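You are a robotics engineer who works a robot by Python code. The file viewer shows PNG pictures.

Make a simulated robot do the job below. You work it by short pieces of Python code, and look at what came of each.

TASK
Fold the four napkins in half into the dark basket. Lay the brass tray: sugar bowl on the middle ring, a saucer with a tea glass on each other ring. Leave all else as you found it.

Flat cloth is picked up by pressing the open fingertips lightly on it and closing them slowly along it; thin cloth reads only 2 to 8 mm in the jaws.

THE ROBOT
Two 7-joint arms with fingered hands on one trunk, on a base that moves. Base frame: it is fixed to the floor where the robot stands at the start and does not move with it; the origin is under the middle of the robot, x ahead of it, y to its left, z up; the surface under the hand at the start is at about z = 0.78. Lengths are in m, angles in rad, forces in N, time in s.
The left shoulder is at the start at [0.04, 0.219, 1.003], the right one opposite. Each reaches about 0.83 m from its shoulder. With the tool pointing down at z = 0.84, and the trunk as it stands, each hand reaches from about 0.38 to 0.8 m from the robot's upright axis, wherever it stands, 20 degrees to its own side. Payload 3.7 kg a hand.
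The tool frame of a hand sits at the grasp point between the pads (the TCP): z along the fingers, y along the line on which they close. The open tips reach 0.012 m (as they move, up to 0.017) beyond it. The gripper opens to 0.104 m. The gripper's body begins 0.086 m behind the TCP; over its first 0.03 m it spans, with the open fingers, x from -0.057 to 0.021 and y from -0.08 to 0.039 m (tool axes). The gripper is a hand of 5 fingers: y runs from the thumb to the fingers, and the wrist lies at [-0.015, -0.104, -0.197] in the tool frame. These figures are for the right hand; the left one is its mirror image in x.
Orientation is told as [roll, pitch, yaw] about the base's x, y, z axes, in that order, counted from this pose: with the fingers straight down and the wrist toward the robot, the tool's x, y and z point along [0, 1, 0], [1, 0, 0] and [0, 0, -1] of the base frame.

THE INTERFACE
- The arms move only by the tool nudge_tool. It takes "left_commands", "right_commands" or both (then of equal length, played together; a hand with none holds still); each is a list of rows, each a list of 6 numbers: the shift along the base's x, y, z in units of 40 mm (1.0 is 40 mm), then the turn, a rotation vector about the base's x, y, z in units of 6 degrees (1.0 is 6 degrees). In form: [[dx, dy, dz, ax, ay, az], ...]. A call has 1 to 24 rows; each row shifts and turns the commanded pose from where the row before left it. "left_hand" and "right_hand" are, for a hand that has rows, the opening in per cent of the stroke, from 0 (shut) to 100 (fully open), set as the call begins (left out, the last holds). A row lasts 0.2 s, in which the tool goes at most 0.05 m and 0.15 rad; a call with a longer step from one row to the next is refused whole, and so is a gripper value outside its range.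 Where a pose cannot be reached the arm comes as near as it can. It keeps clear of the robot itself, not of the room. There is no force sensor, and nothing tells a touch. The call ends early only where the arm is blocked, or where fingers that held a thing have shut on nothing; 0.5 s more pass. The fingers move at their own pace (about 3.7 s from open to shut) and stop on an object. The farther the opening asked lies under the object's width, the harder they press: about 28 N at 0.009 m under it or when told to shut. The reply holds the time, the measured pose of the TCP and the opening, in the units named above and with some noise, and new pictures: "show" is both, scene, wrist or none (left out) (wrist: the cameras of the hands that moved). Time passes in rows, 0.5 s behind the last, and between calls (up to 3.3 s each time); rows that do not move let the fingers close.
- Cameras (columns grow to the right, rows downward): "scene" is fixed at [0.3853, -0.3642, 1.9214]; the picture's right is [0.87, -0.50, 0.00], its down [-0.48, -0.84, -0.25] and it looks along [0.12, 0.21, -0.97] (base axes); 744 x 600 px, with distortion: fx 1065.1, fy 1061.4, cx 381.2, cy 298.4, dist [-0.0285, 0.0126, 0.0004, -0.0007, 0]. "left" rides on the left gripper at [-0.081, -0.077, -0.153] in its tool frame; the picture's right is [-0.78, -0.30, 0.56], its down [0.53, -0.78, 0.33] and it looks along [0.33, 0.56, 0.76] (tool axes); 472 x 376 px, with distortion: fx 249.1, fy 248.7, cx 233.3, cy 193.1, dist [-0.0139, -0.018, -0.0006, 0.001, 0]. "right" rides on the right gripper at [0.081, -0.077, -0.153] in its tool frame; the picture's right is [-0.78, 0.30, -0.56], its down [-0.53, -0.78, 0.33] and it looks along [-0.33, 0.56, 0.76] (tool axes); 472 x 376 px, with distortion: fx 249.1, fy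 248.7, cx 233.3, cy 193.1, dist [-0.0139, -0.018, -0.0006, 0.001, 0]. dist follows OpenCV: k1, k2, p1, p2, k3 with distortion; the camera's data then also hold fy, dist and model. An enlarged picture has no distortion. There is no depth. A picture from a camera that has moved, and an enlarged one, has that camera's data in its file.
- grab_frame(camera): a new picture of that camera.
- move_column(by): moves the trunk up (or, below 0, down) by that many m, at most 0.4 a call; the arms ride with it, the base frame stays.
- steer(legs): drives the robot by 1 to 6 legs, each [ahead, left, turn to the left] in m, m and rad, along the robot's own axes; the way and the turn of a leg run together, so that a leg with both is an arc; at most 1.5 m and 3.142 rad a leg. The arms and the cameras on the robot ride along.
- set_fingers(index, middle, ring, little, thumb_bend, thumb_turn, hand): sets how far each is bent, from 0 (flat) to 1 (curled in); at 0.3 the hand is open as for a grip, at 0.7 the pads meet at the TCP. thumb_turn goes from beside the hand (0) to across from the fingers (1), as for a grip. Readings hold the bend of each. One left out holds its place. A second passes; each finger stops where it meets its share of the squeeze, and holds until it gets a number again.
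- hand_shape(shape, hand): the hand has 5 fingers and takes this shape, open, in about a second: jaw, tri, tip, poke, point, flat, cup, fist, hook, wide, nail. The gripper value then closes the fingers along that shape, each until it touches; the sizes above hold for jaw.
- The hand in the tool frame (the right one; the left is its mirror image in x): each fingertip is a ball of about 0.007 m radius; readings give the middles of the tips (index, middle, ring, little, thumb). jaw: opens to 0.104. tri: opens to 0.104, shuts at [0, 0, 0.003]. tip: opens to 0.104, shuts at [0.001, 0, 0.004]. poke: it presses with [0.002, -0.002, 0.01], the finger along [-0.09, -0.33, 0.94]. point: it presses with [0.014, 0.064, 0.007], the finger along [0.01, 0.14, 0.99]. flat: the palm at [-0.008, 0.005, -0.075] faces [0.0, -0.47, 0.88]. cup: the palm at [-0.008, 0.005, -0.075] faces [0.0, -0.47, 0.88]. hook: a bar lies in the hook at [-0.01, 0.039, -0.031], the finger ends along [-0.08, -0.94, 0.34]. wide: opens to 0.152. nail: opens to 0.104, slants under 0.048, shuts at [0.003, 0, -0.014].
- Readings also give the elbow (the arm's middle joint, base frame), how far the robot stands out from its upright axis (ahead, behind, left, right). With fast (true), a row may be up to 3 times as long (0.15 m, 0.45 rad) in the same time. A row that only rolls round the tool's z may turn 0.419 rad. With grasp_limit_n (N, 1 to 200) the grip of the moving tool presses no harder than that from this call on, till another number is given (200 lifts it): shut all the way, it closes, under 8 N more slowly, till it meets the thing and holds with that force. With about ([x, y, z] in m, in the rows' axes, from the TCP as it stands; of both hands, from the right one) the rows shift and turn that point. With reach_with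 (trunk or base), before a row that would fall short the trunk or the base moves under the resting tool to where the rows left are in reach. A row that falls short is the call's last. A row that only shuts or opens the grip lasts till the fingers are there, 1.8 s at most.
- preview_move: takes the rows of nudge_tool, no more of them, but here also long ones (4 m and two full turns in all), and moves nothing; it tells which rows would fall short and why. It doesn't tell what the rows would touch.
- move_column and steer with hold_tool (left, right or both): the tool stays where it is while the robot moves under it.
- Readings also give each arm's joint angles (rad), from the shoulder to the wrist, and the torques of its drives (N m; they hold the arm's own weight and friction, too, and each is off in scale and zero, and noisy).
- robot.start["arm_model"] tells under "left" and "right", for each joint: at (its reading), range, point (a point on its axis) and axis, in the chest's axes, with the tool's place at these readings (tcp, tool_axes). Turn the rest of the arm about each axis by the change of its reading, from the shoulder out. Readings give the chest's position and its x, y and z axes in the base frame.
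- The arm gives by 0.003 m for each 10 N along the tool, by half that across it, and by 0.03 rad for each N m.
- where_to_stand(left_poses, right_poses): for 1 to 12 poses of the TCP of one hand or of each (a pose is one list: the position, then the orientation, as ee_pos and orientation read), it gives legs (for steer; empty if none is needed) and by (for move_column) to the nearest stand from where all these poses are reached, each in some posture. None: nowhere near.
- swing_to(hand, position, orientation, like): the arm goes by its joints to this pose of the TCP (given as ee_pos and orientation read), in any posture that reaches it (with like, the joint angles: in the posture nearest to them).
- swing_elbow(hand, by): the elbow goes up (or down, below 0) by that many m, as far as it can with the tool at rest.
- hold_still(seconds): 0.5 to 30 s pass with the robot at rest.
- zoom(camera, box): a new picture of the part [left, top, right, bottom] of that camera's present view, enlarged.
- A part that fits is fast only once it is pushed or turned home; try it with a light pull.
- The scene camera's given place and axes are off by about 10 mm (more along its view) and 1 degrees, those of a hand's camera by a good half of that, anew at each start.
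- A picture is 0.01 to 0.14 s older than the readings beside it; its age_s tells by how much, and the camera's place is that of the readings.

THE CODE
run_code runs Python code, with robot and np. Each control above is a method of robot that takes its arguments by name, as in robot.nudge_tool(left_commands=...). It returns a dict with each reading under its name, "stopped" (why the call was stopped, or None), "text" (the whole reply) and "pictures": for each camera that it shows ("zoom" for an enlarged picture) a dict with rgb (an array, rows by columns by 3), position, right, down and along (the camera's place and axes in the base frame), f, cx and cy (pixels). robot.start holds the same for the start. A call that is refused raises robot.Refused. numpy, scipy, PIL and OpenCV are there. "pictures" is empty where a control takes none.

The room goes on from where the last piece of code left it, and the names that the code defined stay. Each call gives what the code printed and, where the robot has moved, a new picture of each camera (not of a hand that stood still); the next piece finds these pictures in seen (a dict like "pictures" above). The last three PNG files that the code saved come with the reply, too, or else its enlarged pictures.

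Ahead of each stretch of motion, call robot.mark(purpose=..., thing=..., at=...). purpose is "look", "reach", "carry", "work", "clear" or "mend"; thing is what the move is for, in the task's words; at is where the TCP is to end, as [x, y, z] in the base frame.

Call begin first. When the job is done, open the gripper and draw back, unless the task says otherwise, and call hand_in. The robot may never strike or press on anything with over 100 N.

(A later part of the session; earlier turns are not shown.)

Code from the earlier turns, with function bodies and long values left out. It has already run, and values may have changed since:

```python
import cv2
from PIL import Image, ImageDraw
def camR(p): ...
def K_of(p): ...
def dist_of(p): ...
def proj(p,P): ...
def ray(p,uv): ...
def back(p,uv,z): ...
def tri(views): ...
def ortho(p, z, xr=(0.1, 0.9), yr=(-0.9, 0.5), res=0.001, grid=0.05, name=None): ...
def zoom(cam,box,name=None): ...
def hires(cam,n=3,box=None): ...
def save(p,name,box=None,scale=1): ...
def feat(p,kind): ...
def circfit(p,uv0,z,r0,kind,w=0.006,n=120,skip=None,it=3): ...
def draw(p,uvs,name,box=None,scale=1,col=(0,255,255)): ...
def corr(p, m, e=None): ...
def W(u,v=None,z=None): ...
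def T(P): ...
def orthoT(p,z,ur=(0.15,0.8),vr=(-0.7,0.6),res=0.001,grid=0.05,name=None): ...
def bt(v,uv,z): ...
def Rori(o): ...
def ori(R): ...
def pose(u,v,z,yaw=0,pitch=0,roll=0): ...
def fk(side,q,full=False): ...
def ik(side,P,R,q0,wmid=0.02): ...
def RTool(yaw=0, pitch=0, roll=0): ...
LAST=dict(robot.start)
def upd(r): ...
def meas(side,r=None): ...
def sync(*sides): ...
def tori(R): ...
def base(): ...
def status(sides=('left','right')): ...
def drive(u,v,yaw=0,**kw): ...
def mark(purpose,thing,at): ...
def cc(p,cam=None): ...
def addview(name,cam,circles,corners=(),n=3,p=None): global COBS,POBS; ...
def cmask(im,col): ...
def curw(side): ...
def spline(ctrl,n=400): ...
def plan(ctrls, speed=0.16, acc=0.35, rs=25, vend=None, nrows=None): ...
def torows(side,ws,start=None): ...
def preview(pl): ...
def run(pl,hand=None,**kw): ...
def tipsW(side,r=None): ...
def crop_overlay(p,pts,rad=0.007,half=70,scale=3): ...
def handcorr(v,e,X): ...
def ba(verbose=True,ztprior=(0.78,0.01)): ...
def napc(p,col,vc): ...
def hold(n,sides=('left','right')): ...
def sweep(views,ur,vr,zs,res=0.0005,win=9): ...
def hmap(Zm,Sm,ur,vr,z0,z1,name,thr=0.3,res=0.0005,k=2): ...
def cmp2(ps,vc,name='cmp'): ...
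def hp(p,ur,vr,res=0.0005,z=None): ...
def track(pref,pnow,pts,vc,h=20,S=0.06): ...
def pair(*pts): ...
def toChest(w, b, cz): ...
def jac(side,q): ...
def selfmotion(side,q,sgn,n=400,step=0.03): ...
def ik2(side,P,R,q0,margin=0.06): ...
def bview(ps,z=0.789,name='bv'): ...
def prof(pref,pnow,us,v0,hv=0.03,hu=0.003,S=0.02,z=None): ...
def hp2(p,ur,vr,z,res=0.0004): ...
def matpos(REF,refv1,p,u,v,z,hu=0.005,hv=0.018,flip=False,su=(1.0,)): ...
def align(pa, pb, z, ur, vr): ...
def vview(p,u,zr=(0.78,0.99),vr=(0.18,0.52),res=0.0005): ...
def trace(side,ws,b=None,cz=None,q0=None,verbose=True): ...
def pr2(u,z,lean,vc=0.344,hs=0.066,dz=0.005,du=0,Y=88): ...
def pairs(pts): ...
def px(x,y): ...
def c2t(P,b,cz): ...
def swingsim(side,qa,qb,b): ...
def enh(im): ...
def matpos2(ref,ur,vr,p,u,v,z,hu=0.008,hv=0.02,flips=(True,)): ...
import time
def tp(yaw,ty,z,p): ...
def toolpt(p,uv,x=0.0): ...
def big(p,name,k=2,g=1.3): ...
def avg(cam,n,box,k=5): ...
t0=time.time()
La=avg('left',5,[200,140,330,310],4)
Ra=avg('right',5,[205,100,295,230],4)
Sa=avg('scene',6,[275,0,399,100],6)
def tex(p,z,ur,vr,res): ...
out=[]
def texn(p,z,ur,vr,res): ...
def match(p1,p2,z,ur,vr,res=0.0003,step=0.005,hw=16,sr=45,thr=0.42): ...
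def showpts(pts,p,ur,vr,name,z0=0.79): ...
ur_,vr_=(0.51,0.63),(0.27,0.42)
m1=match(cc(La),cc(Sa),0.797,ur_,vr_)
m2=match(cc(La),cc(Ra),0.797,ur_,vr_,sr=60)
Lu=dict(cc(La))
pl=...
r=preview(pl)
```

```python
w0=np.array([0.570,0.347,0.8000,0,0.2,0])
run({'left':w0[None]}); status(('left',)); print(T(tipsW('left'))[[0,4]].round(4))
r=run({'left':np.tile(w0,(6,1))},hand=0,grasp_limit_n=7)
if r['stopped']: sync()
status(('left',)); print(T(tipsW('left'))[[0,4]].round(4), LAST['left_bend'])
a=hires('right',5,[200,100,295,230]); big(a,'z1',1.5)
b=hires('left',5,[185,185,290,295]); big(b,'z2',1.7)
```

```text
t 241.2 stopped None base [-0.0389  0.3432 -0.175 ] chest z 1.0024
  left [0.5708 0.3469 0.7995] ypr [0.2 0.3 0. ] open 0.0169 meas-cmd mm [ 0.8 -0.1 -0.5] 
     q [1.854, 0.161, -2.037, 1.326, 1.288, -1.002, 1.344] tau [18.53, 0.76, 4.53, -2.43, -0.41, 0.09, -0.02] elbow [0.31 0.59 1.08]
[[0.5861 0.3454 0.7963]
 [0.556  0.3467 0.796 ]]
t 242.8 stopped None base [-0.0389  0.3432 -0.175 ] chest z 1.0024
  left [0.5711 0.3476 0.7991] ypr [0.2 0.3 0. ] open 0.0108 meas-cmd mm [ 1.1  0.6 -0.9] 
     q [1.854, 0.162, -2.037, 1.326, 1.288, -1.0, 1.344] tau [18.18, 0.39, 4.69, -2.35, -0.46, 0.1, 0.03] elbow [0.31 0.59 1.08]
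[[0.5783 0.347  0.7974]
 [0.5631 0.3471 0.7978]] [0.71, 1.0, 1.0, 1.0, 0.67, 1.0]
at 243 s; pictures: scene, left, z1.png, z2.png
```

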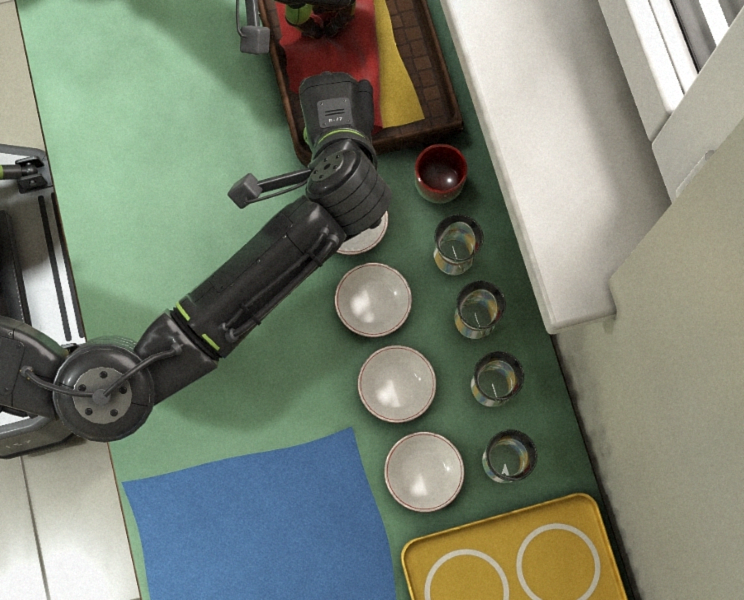

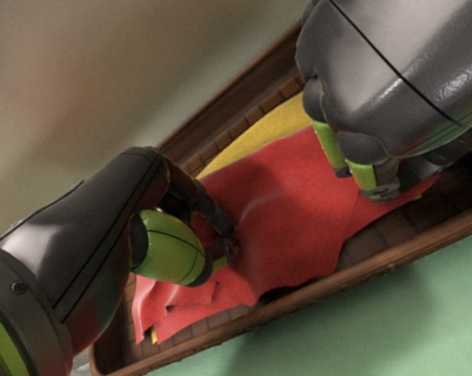

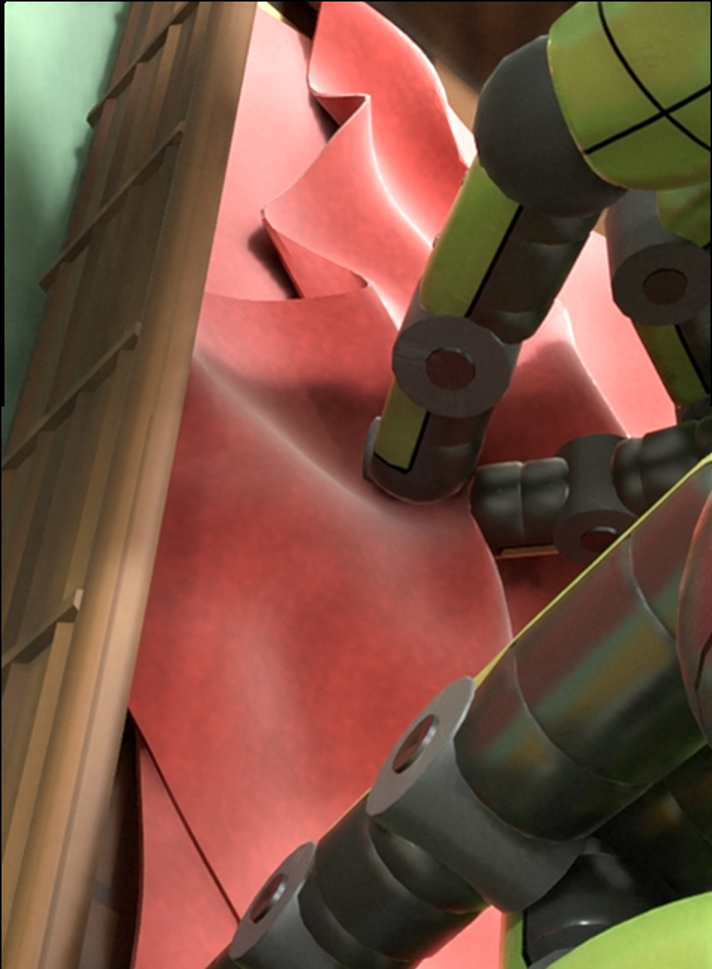

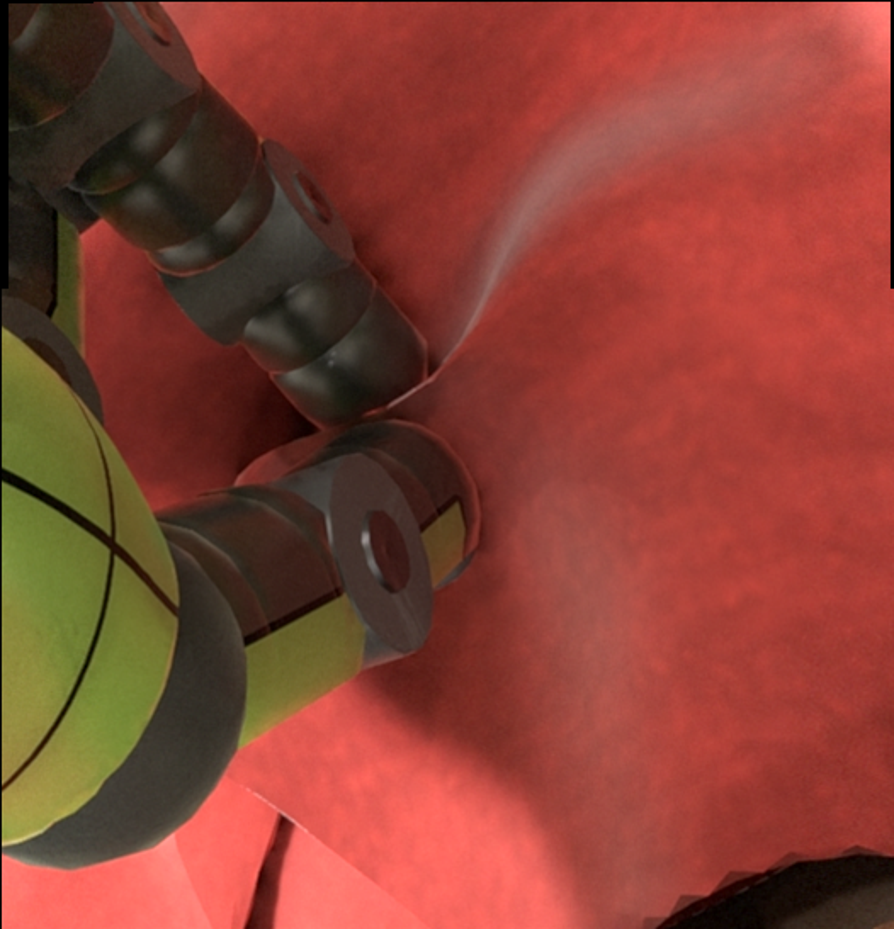

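```python
mark('mend','red napkin',(0.585,0.335,0.86))
pl=plan({'left':[(0.571,0.347,0.818,0,0,0),(0.583,0.338,0.858,0,0,0)]},speed=0.05,acc=0.1)
r=run(pl,hand=0,grasp_limit_n=10)
if r['stopped']: sync()
status(); print(LAST['left_bend'])
a=hires('right',3,[170,60,330,330]); big(a,'z1',1.3)
b=hires('left',3,[130,120,440,376]); big(b,'z2',1.1)
```

```text
t 245.0 stopped None base [-0.0389  0.3432 -0.175 ] chest z 1.0024
  left [0.5838 0.3381 0.8575] ypr [ 0.3 -0.3  0.2] open 0.0073 meas-cmd mm [ 0.8  0.1 -0.5] 
     q [1.902, 0.127, -1.946, 1.204, 1.403, -1.089, 1.185] tau [18.87, 0.81, 4.42, -2.11, -0.45, 0.18, 0.04] elbow [0.3  0.58 1.1 ]
  right [0.5425 0.2374 0.8011] ypr [83.9 13.9 -2. ] open 0.0 meas-cmd mm [ 0.7 -0.1  1. ] 
     q [1.295, 0.56, -1.143, 1.127, 1.974, -1.196, -1.075] tau [20.64, 0.99, 4.53, 2.3, 0.22, 0.22, 0.05] elbow [ 0.27 -0.03  0.94]
[0.7, 1.0, 1.0, 1.0, 0.68, 1.0]
at 245 s; pictures: scene, left, z1.png, z2.png
```

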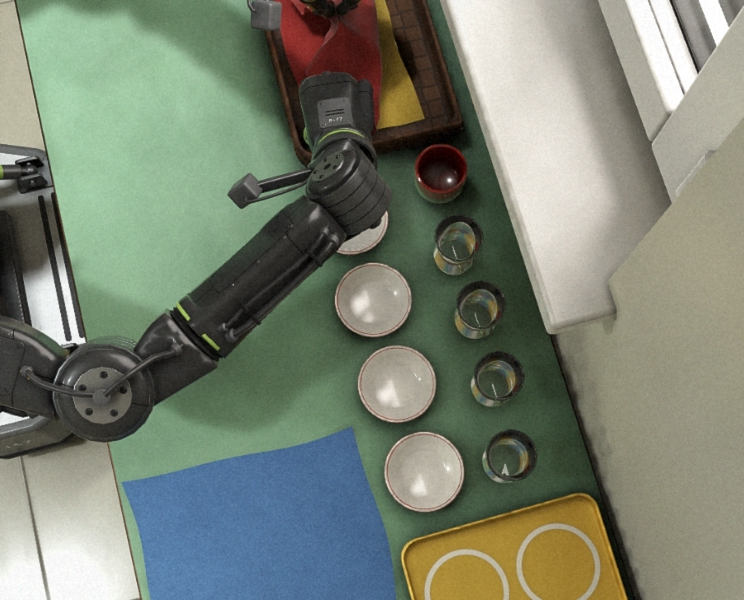

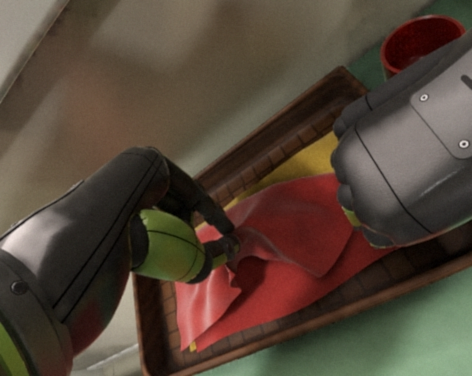

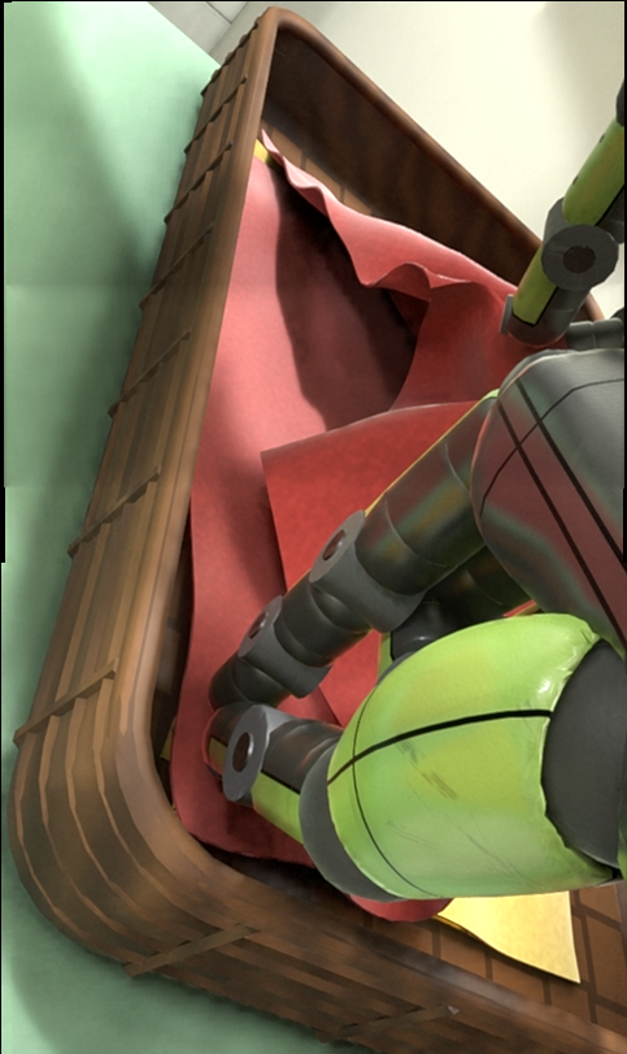

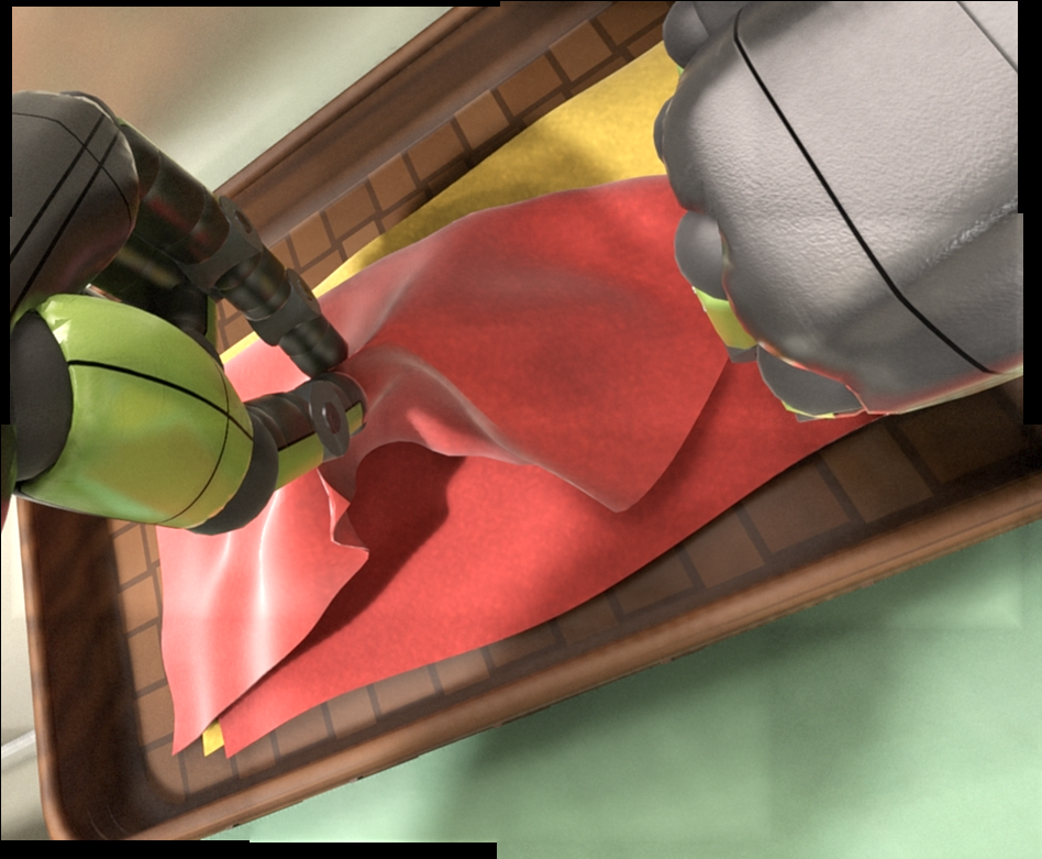

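```python
a5=hires('right',6,[215,150,295,260]); big(a5,'z1',1.5)
b5=hires('left',6,[230,215,360,295]); big(b5,'z2',1.4)
bview([b,a],z=0.792)
```

```text
at 245 s; pictures: z1.png, z2.png, bv.png
```

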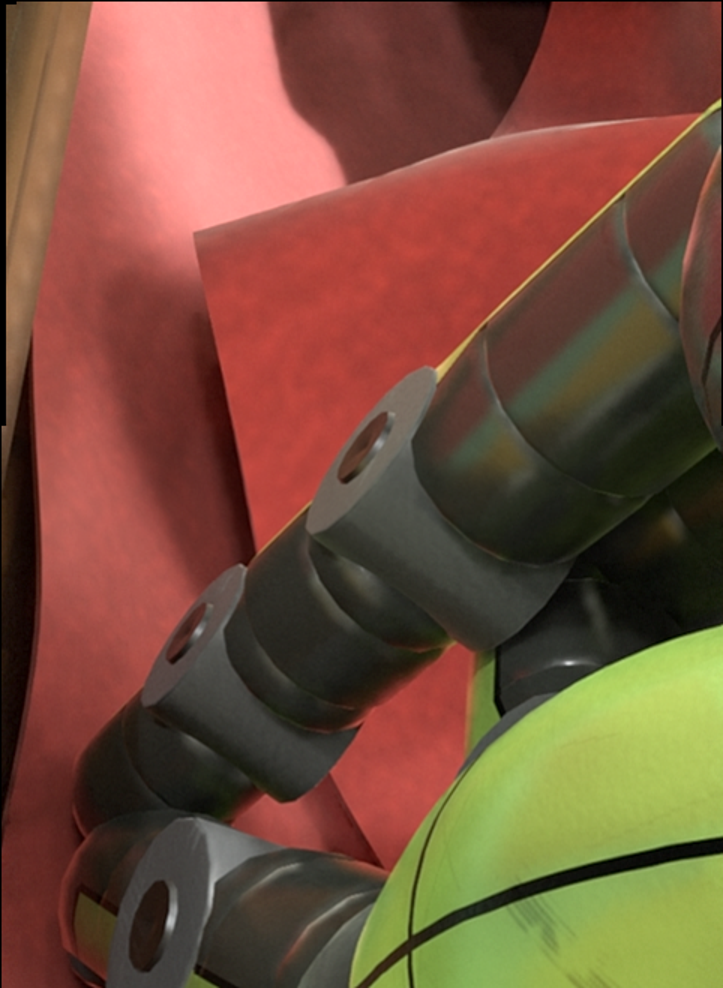

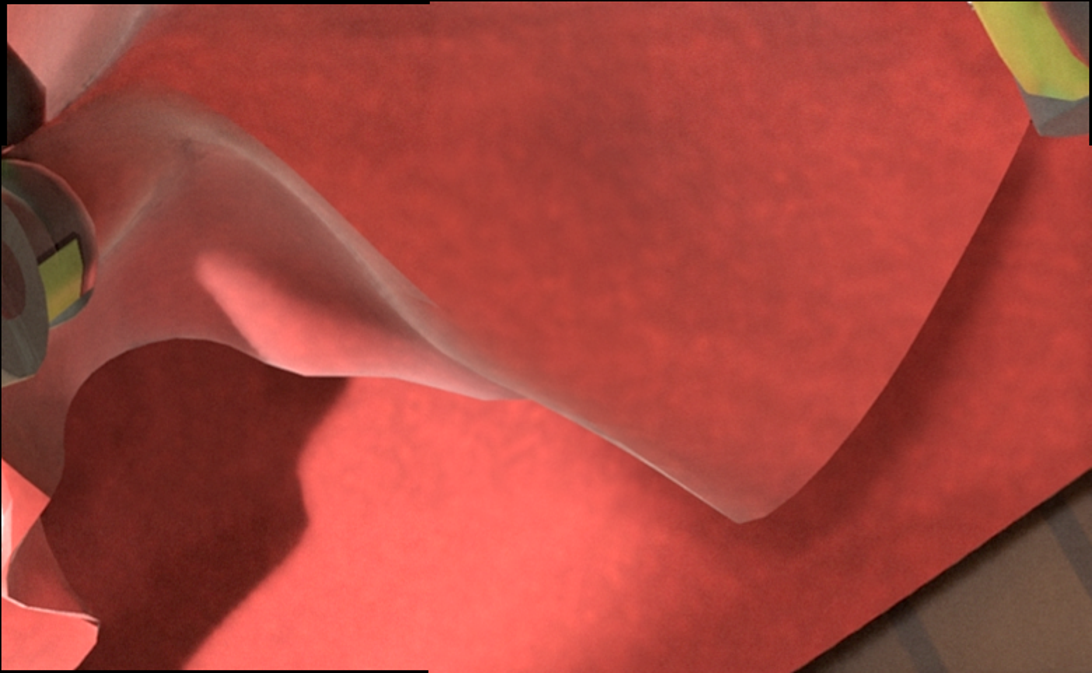

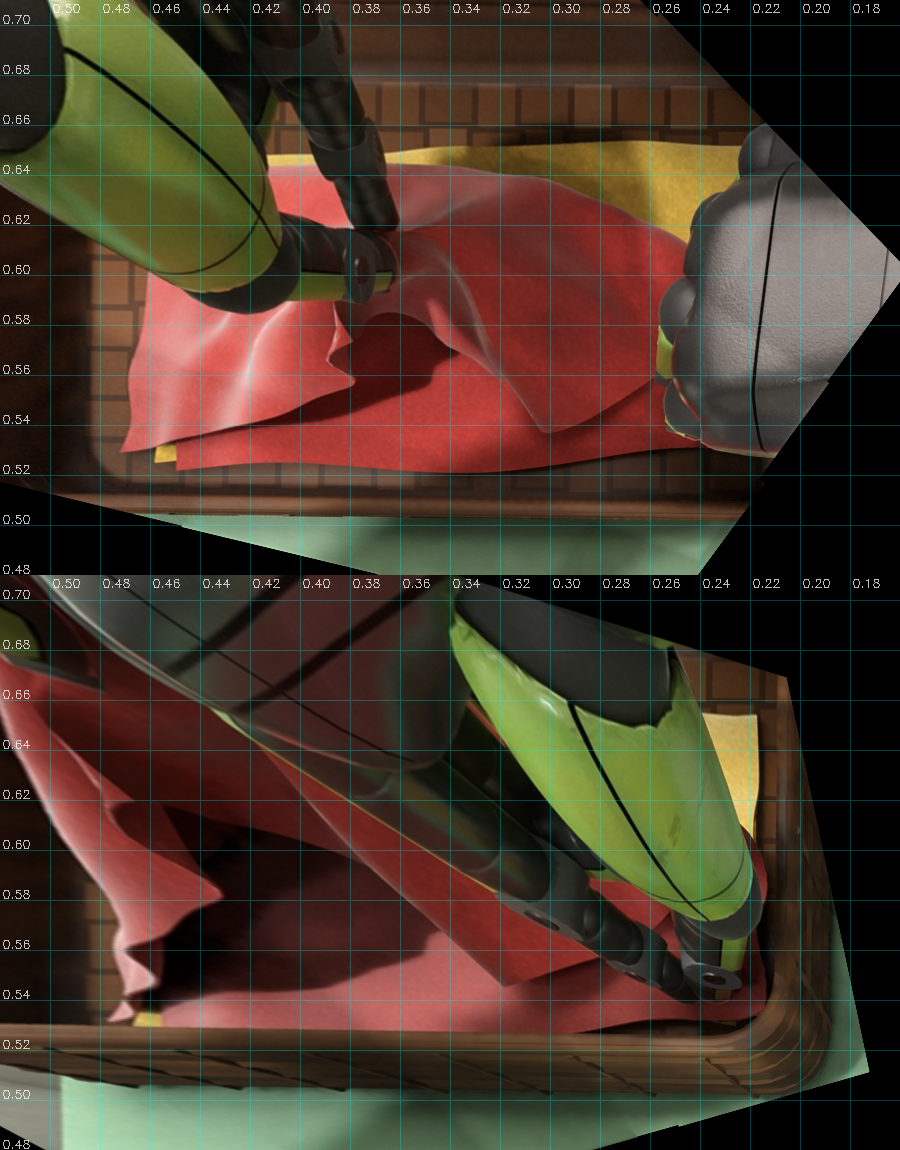

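```python
X,res=tri([(cc(a5),(195/1.5,233/1.5)),(cc(b5),(748/1.4,522/1.4))]); print(T(X).round(4),np.round(res,4))
mark('mend','red napkin',(0.595,0.325,0.89))
pl=plan({'left':[(0.595,0.328,0.888,0,0,0)]},speed=0.05,acc=0.15)
r=run(pl)
if r['stopped']: sync()
status(('left',)); print(LAST['left_bend'])
a=hires('right',3,[170,60,330,330]); big(a,'z1',1.3)
b=hires('left',3,[130,140,440,376]); big(b,'z2',1.1)
```

```text
[0.5346 0.2991 0.8072] [0. 0.]
t 246.3 stopped None base [-0.0389  0.3432 -0.175 ] chest z 1.0022
  left [0.5962 0.3284 0.888 ] ypr [ 0.3 -0.3  0.2] open 0.0073 meas-cmd mm [1.2 0.4 0. ] 
     q [1.929, 0.072, -1.923, 1.075, 1.477, -1.121, 1.084] tau [18.75, 0.78, 4.31, -2.49, -0.41, 0.21, 0.02] elbow [0.3  0.57 1.11]
[0.7, 1.0, 1.0, 1.0, 0.68, 1.0]
at 247 s; pictures: scene, left, z1.png, z2.png
```

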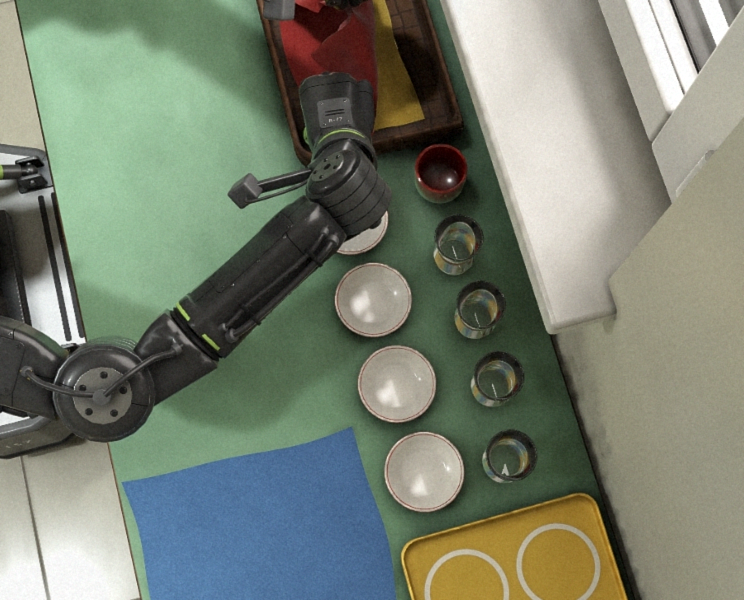

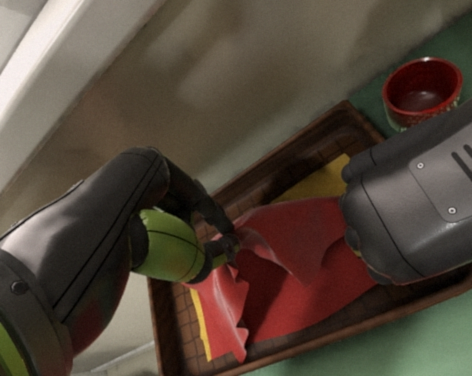

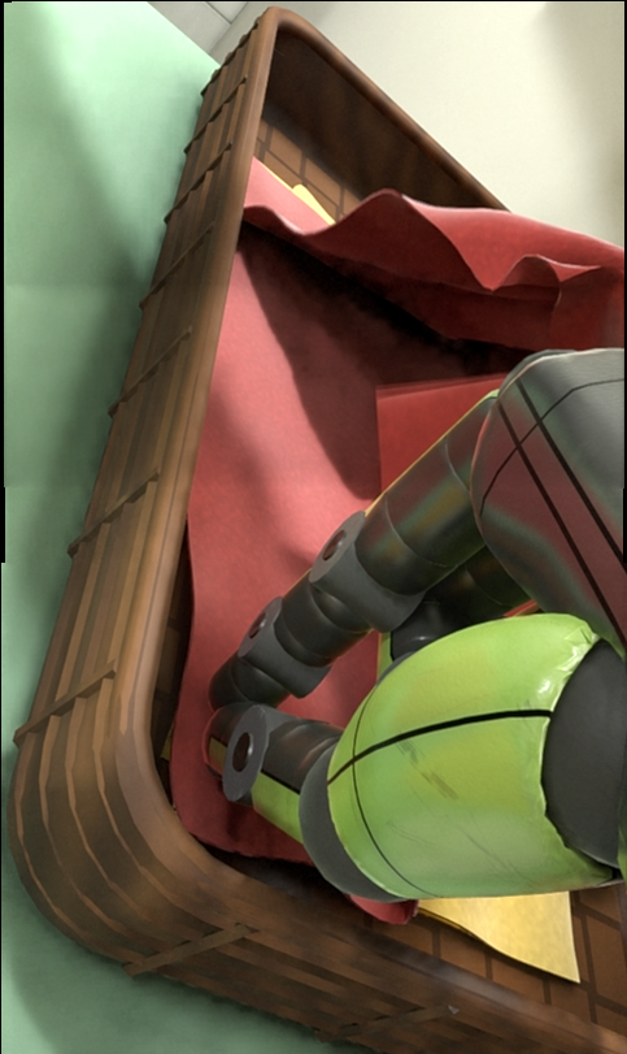

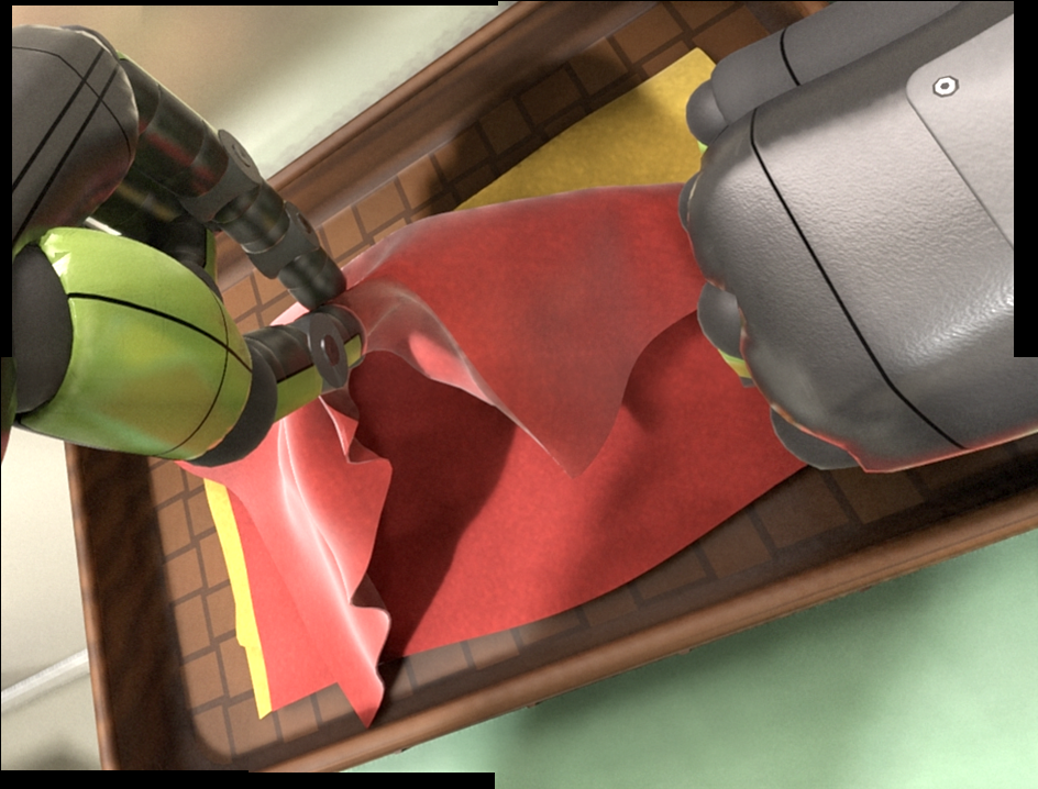

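```python
a5=hires('right',6,[245,125,325,215]); big(a5,'z1',1.5,1.6)
b5=hires('left',6,[230,220,360,295]); big(b5,'z2',1.4,1.4)
c5=hires('scene',6,[280,0,404,100]); big(c5,'z3',1.4,1.4)
```

```text
at 247 s; pictures: z1.png, z2.png, z3.png
```

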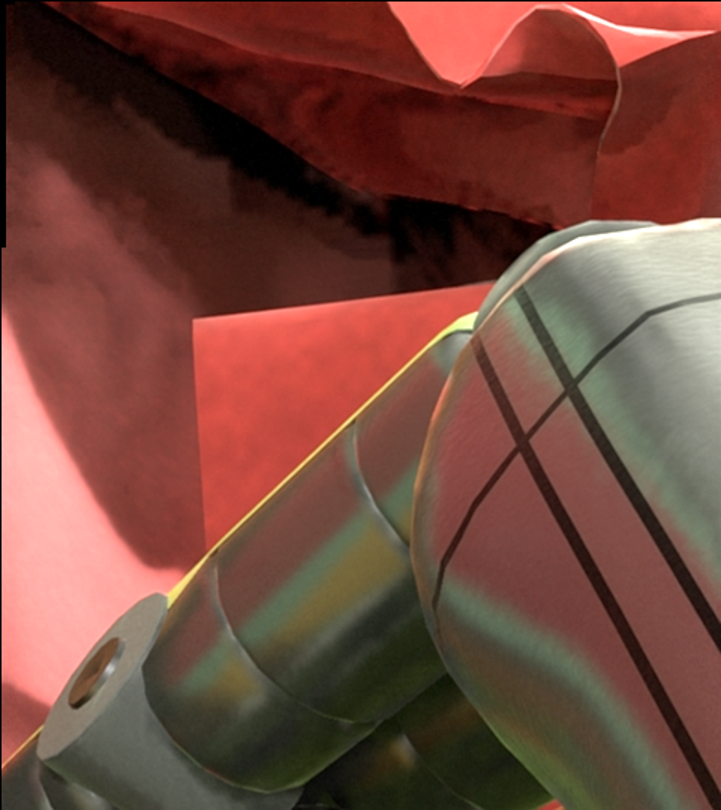

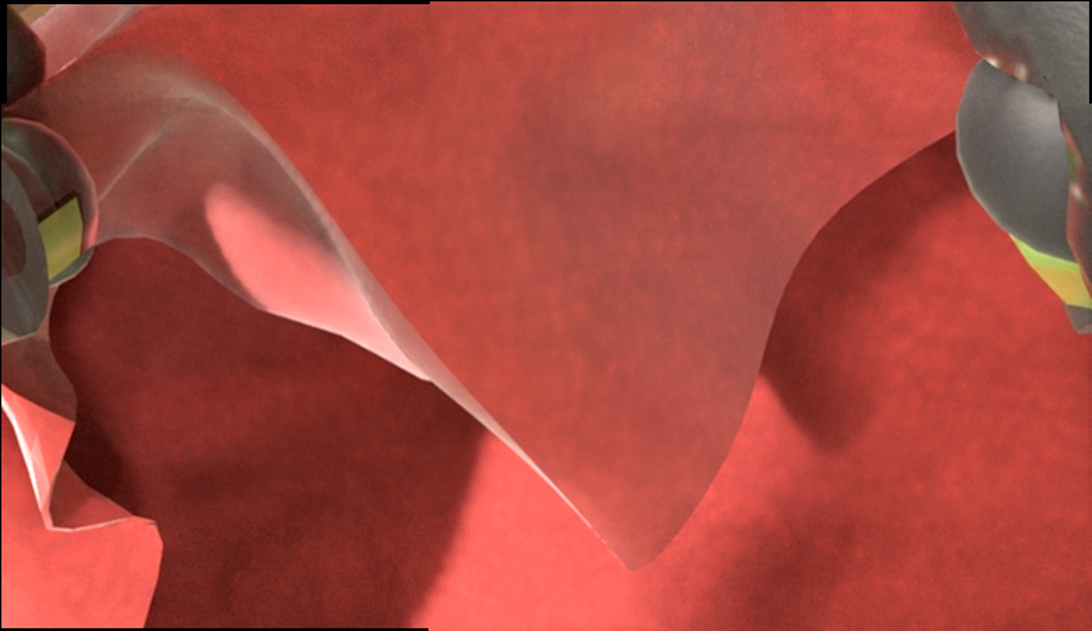

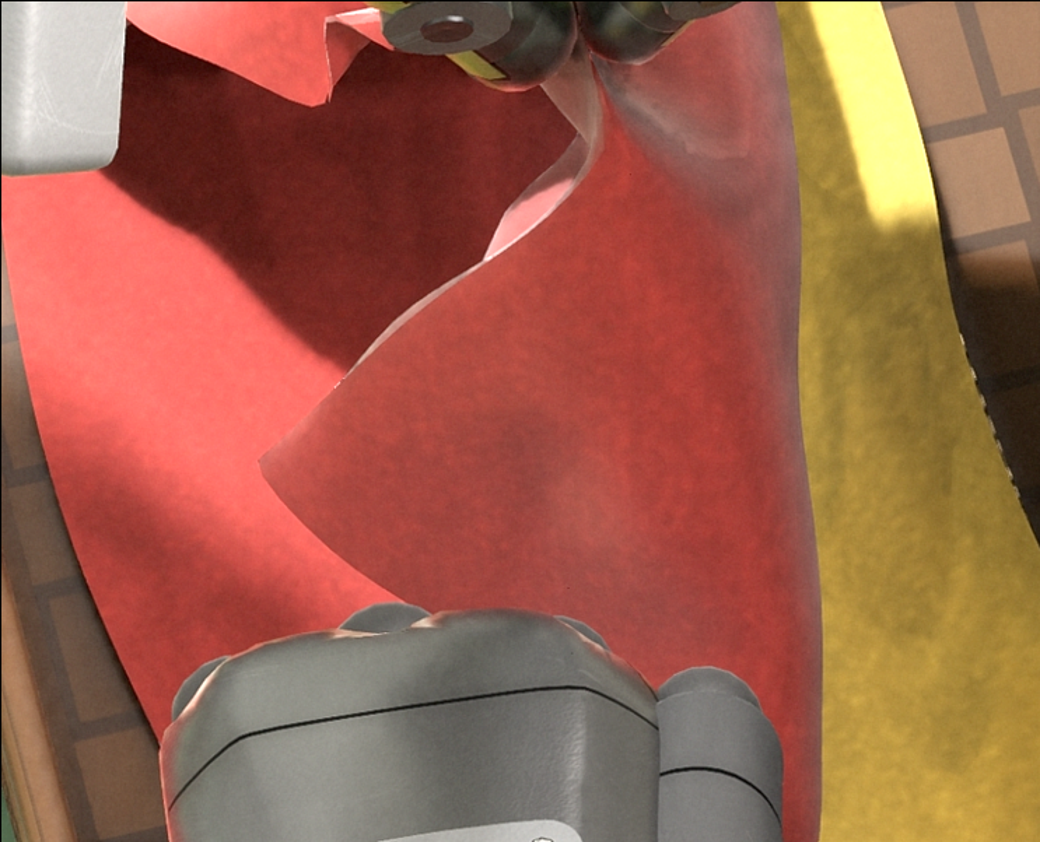

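```python
A,B,Cc=cc(a5),cc(b5),cc(c5)
pin=tipsW('left')[[0,4]].mean(0); print('pinch',T(pin).round(4))
X,res=tri([(A,(193/1.5,319/1.5)),(B,(635/1.4,570/1.4)),(Cc,(260/1.4,460/1.4))]); print('point',T(X).round(4),np.round(res,4),np.linalg.norm(X-pin))
for nm,ub,uc in [('edge kink',(430,380),(485,258)),('edge kink2',(268,312),(505,210)),('edge',(150,238),(578,135)),('left pleat',(160,540),(322,105))]:
    X,res=tri([(B,np.array(ub)/1.4),(Cc,np.array(uc)/1.4)]); print(nm,T(X).round(4),np.round(res,4),np.linalg.norm(X-pin).round(4))
b6=hires('left',6,[262,238,340,300]); 
ims=[hires('left',6,[262,238,340,300])['rgb'].astype(float) for _ in range(4)]; b6['rgb']=np.mean(ims,0); big(b6,'z2',2.4,1.6)
ims=[zoom('scene',[300,15,362,65])['rgb'].astype(float) for _ in range(4)]; big({'rgb':np.mean(ims,0)},'z3',1.4,1.6)
```

```text
pinch [0.5962 0.3272 0.8853]
point [0.5444 0.3031 0.8347] [0.0011 0.0005 0.0012] 0.07630146197863762
edge kink [0.5781 0.3243 0.8218] [0.0064 0.0064] 0.0661
edge kink2 [0.5863 0.3315 0.8294] [0.0002 0.0002] 0.0569
edge [0.5985 0.3383 0.8348] [0.0011 0.0011] 0.0517
left pleat [0.565  0.345  0.8457] [0.0005 0.0005] 0.0535
at 247 s; pictures: z2.png, z3.png
```

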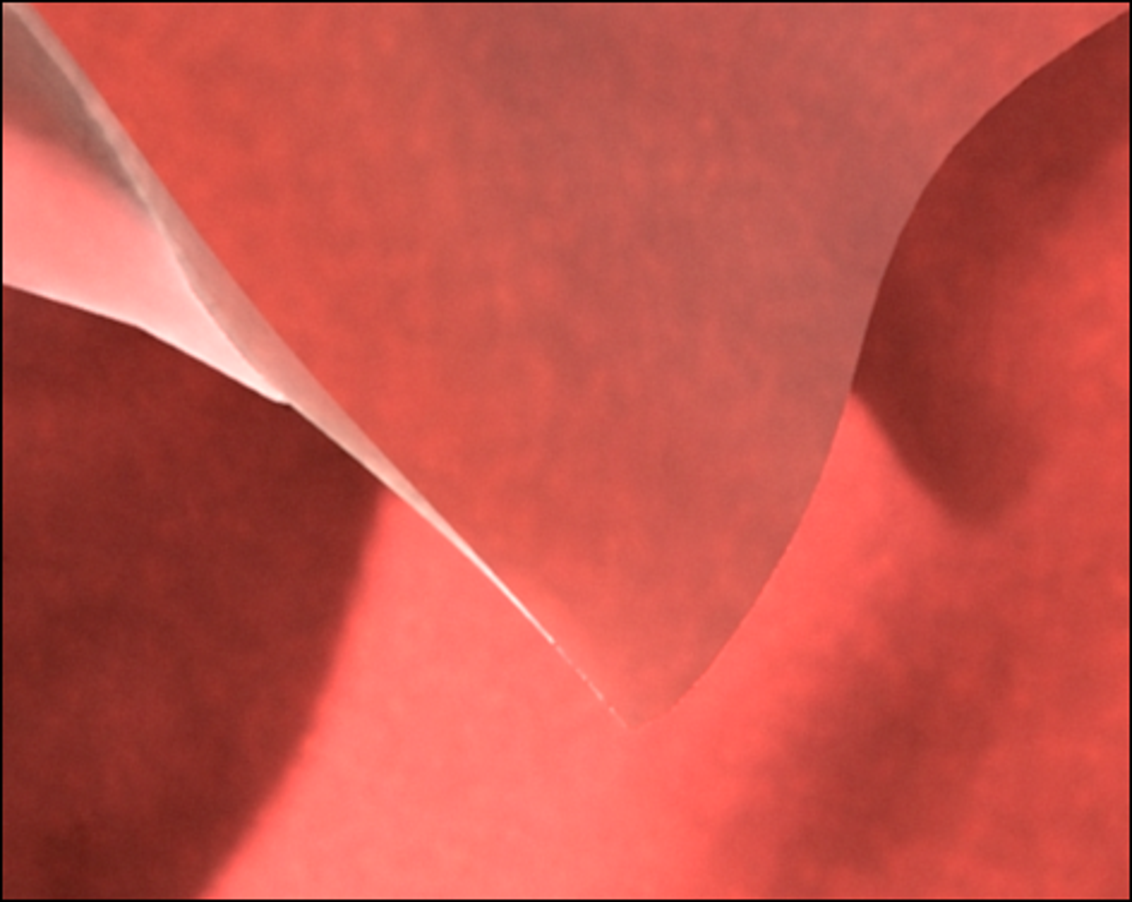

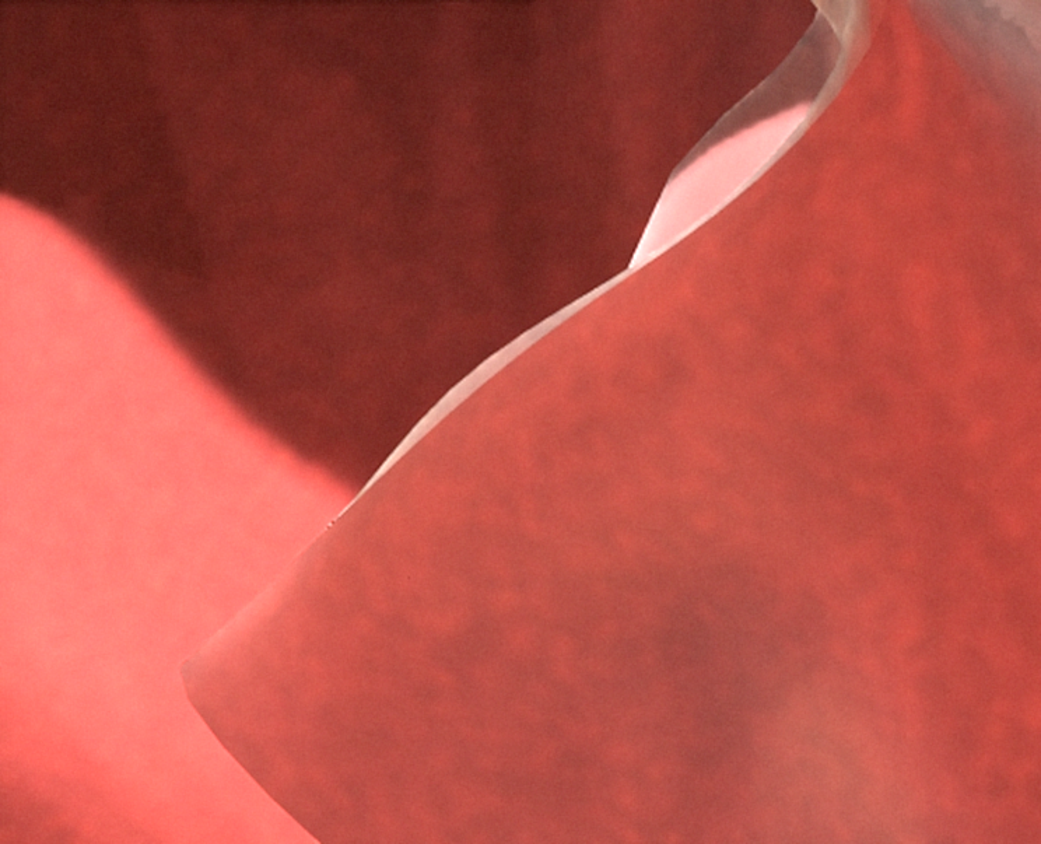

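```python
mark('mend','red napkin',(0.603,0.303,0.888))
pr=plan({'right':[(0.542,0.238,0.84,84,14,-2),(0.48,0.19,0.865,75,14,-2)]},nrows=8)['right']
pL=plan({'left':[(0.603,0.303,0.888,24,0,0)]},nrows=7)['left']
pl={'right':np.vstack([pr,np.tile(pr[-1],(3,1))]),'left':np.vstack([np.tile(curw('left'),(4,1)),pL])}
r=preview(pl)
if 'every row' in r['text']:
    r=run(pl)
    if r['stopped']: sync()
    status()
    a=hires('right',3,[170,20,380,260]); big(a,'z1',1.3)
    b=hires('left',3,[130,140,440,376]); big(b,'z2',1.1)
    c=hires('scene',4,[240,0,480,170]); big(c,'z3',1.0)
```

```text
preview rows 11 : every row is in reach
left fingertips at the last pose, as now bent (base frame): [[0.668, 0.142, 0.884], [0.658, 0.15, 0.946], [0.653, 0.166, 0.953], [0.649, 0.177, 0.958], [0.654, 0.14, 0.885]]
right fingertips at the last pose, as now bent (base frame): [[0.514, 0.07, 0.862], [0.51, 0.045, 0.922], [0.523, 0.035, 0.929], [0.532, 0.028, 0.933], [0.512, 0.059, 0.862]]
t 250.0 stopped None base [-0.0389  0.3432 -0.175 ] chest z 1.0022
  left [0.6045 0.3033 0.8874] ypr [23.8 -0.2  0.2] open 0.0073 meas-cmd mm [ 1.5  0.3 -0.6] 
     q [1.833, -0.171, -1.822, 0.726, 1.337, -1.405, 1.339] tau [19.13, 2.1, 2.93, -1.78, -0.56, 0.0, 0.06] elbow [0.3  0.49 1.08]
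  right [0.4805 0.1897 0.8644] ypr [75.1 14.  -2.1] open 0.0007 meas-cmd mm [ 0.5 -0.3 -0.6] 
     q [1.332, 0.876, -1.122, 1.58, 1.95, -1.112, -0.733] tau [19.03, 0.9, 6.98, 1.32, 0.55, 0.7, 0.05] elbow [ 0.21 -0.11  0.96]
at 250 s; pictures: scene, right, left, z1.png, z2.png, z3.png
```

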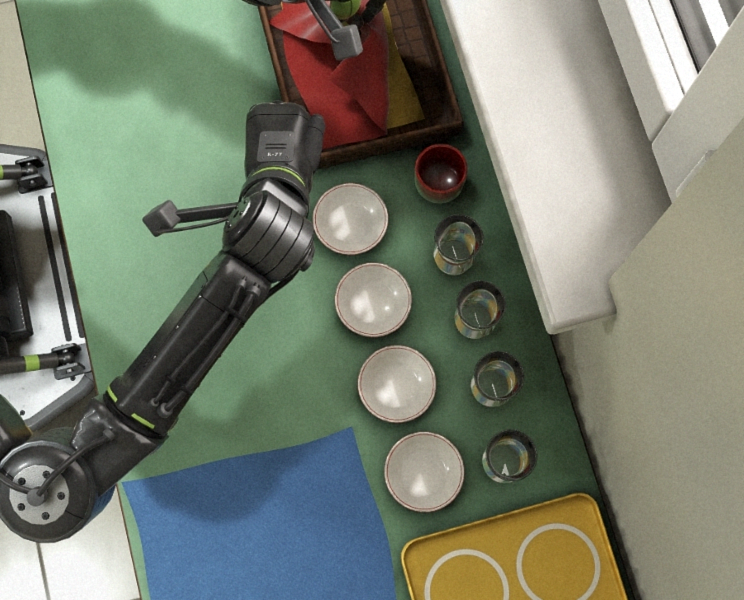

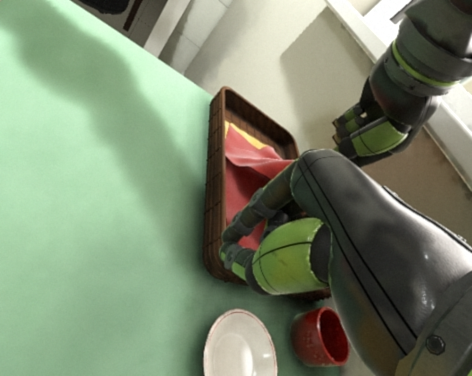

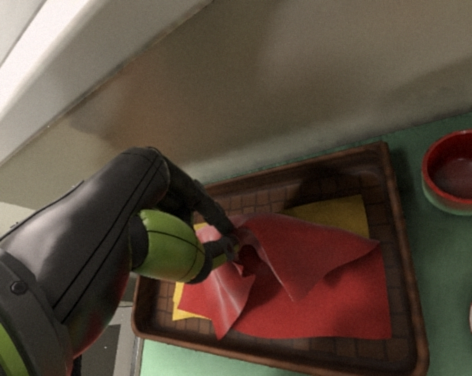

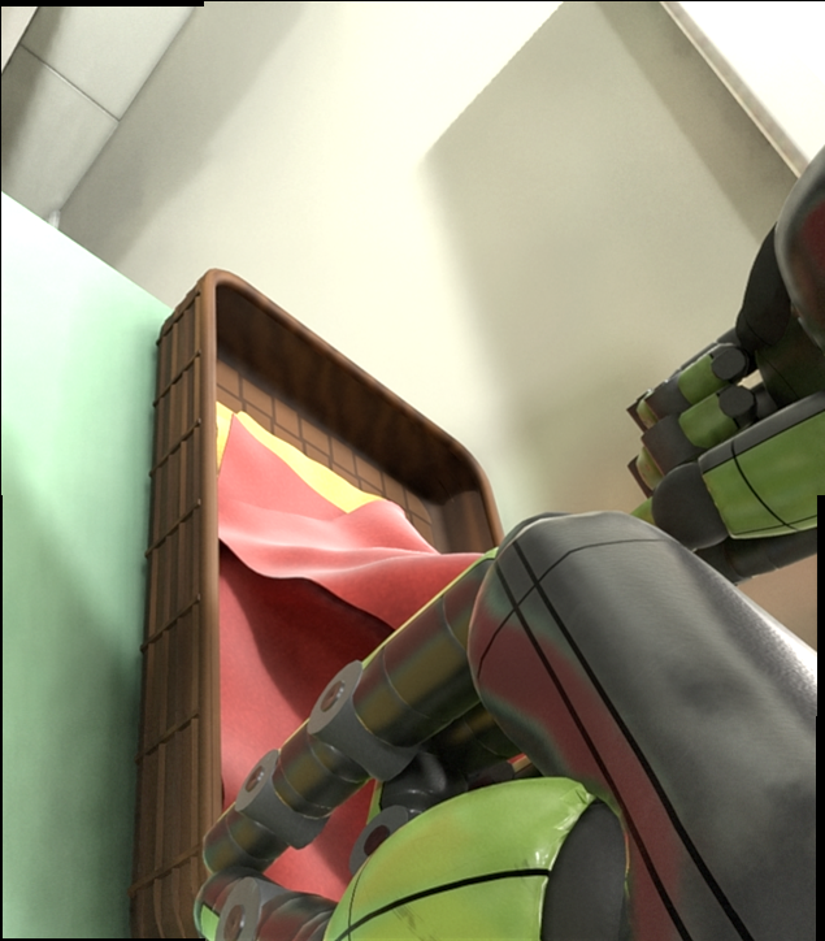

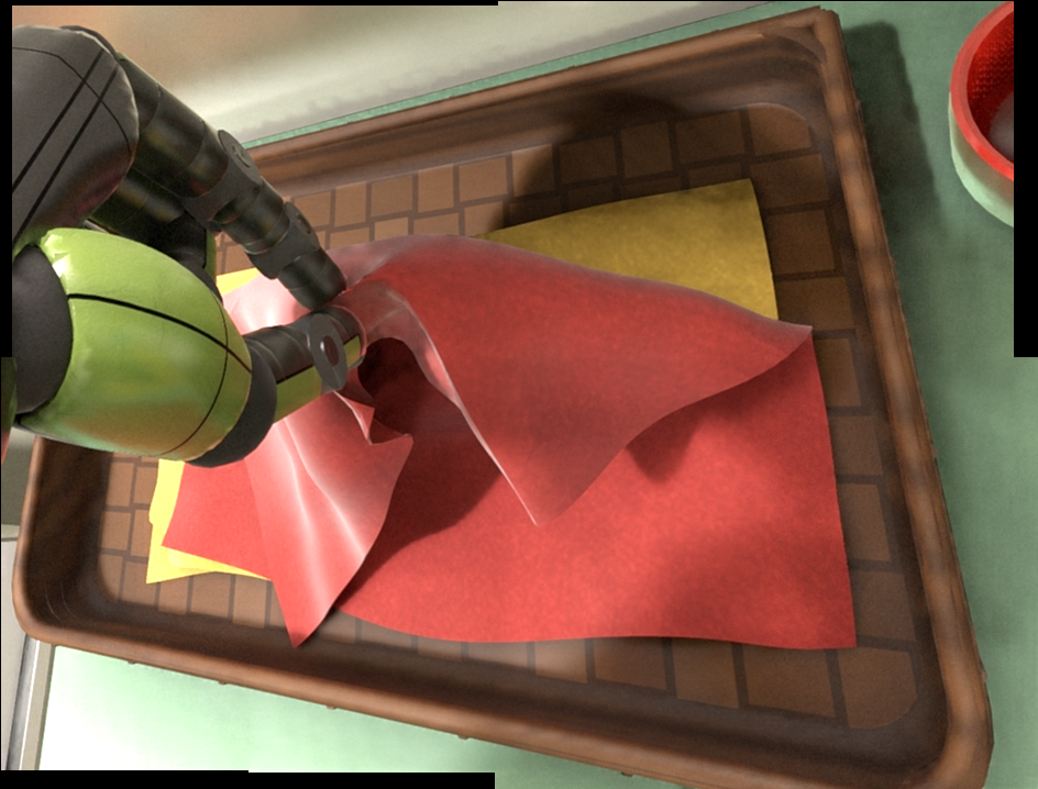

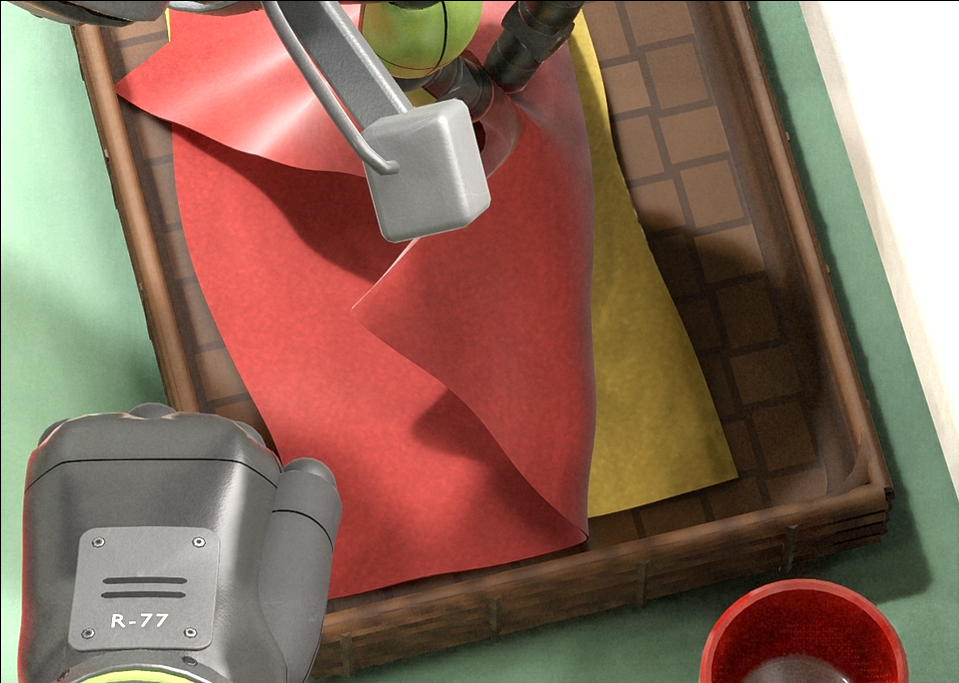

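```python
B,Cc=cc(b),cc(c)
for nm,ub,uc in [('P',(537,525),(352,305)),('HR',(811,327),(587,540)),('left top corner',(297,646),(117,90))]:
    X,res=tri([(B,np.array(ub)/1.1),(Cc,np.array(uc))]); print(nm,T(X).round(4),np.round(res,4))
for nm,ub in [('lower R corner',(855,647)),('lower L corner',(162,545)),('yellow L',(147,582)),('shadow lobe',(660,485))]:
    print(nm,T(back(B,np.array(ub)/1.1,0.789)[0]).round(4))
print(LAST["left joints allow a turn about the tool's z of"])
bview([b],z=0.789)
```

```text
P [0.5563 0.2673 0.8428] [0.0003 0.0003]
HR [0.6076 0.2048 0.7903] [0.0006 0.0006]
left top corner [0.5113 0.3801 0.7858] [0.0001 0.0001]
lower R corner [0.5307 0.2085 0.789 ]
lower L corner [0.5399 0.448  0.789 ]
yellow L [0.5259 0.4544 0.789 ]
shadow lobe [0.5667 0.2501 0.789 ]
[1.571, -0.175]
at 250 s; pictures: bv.png
```

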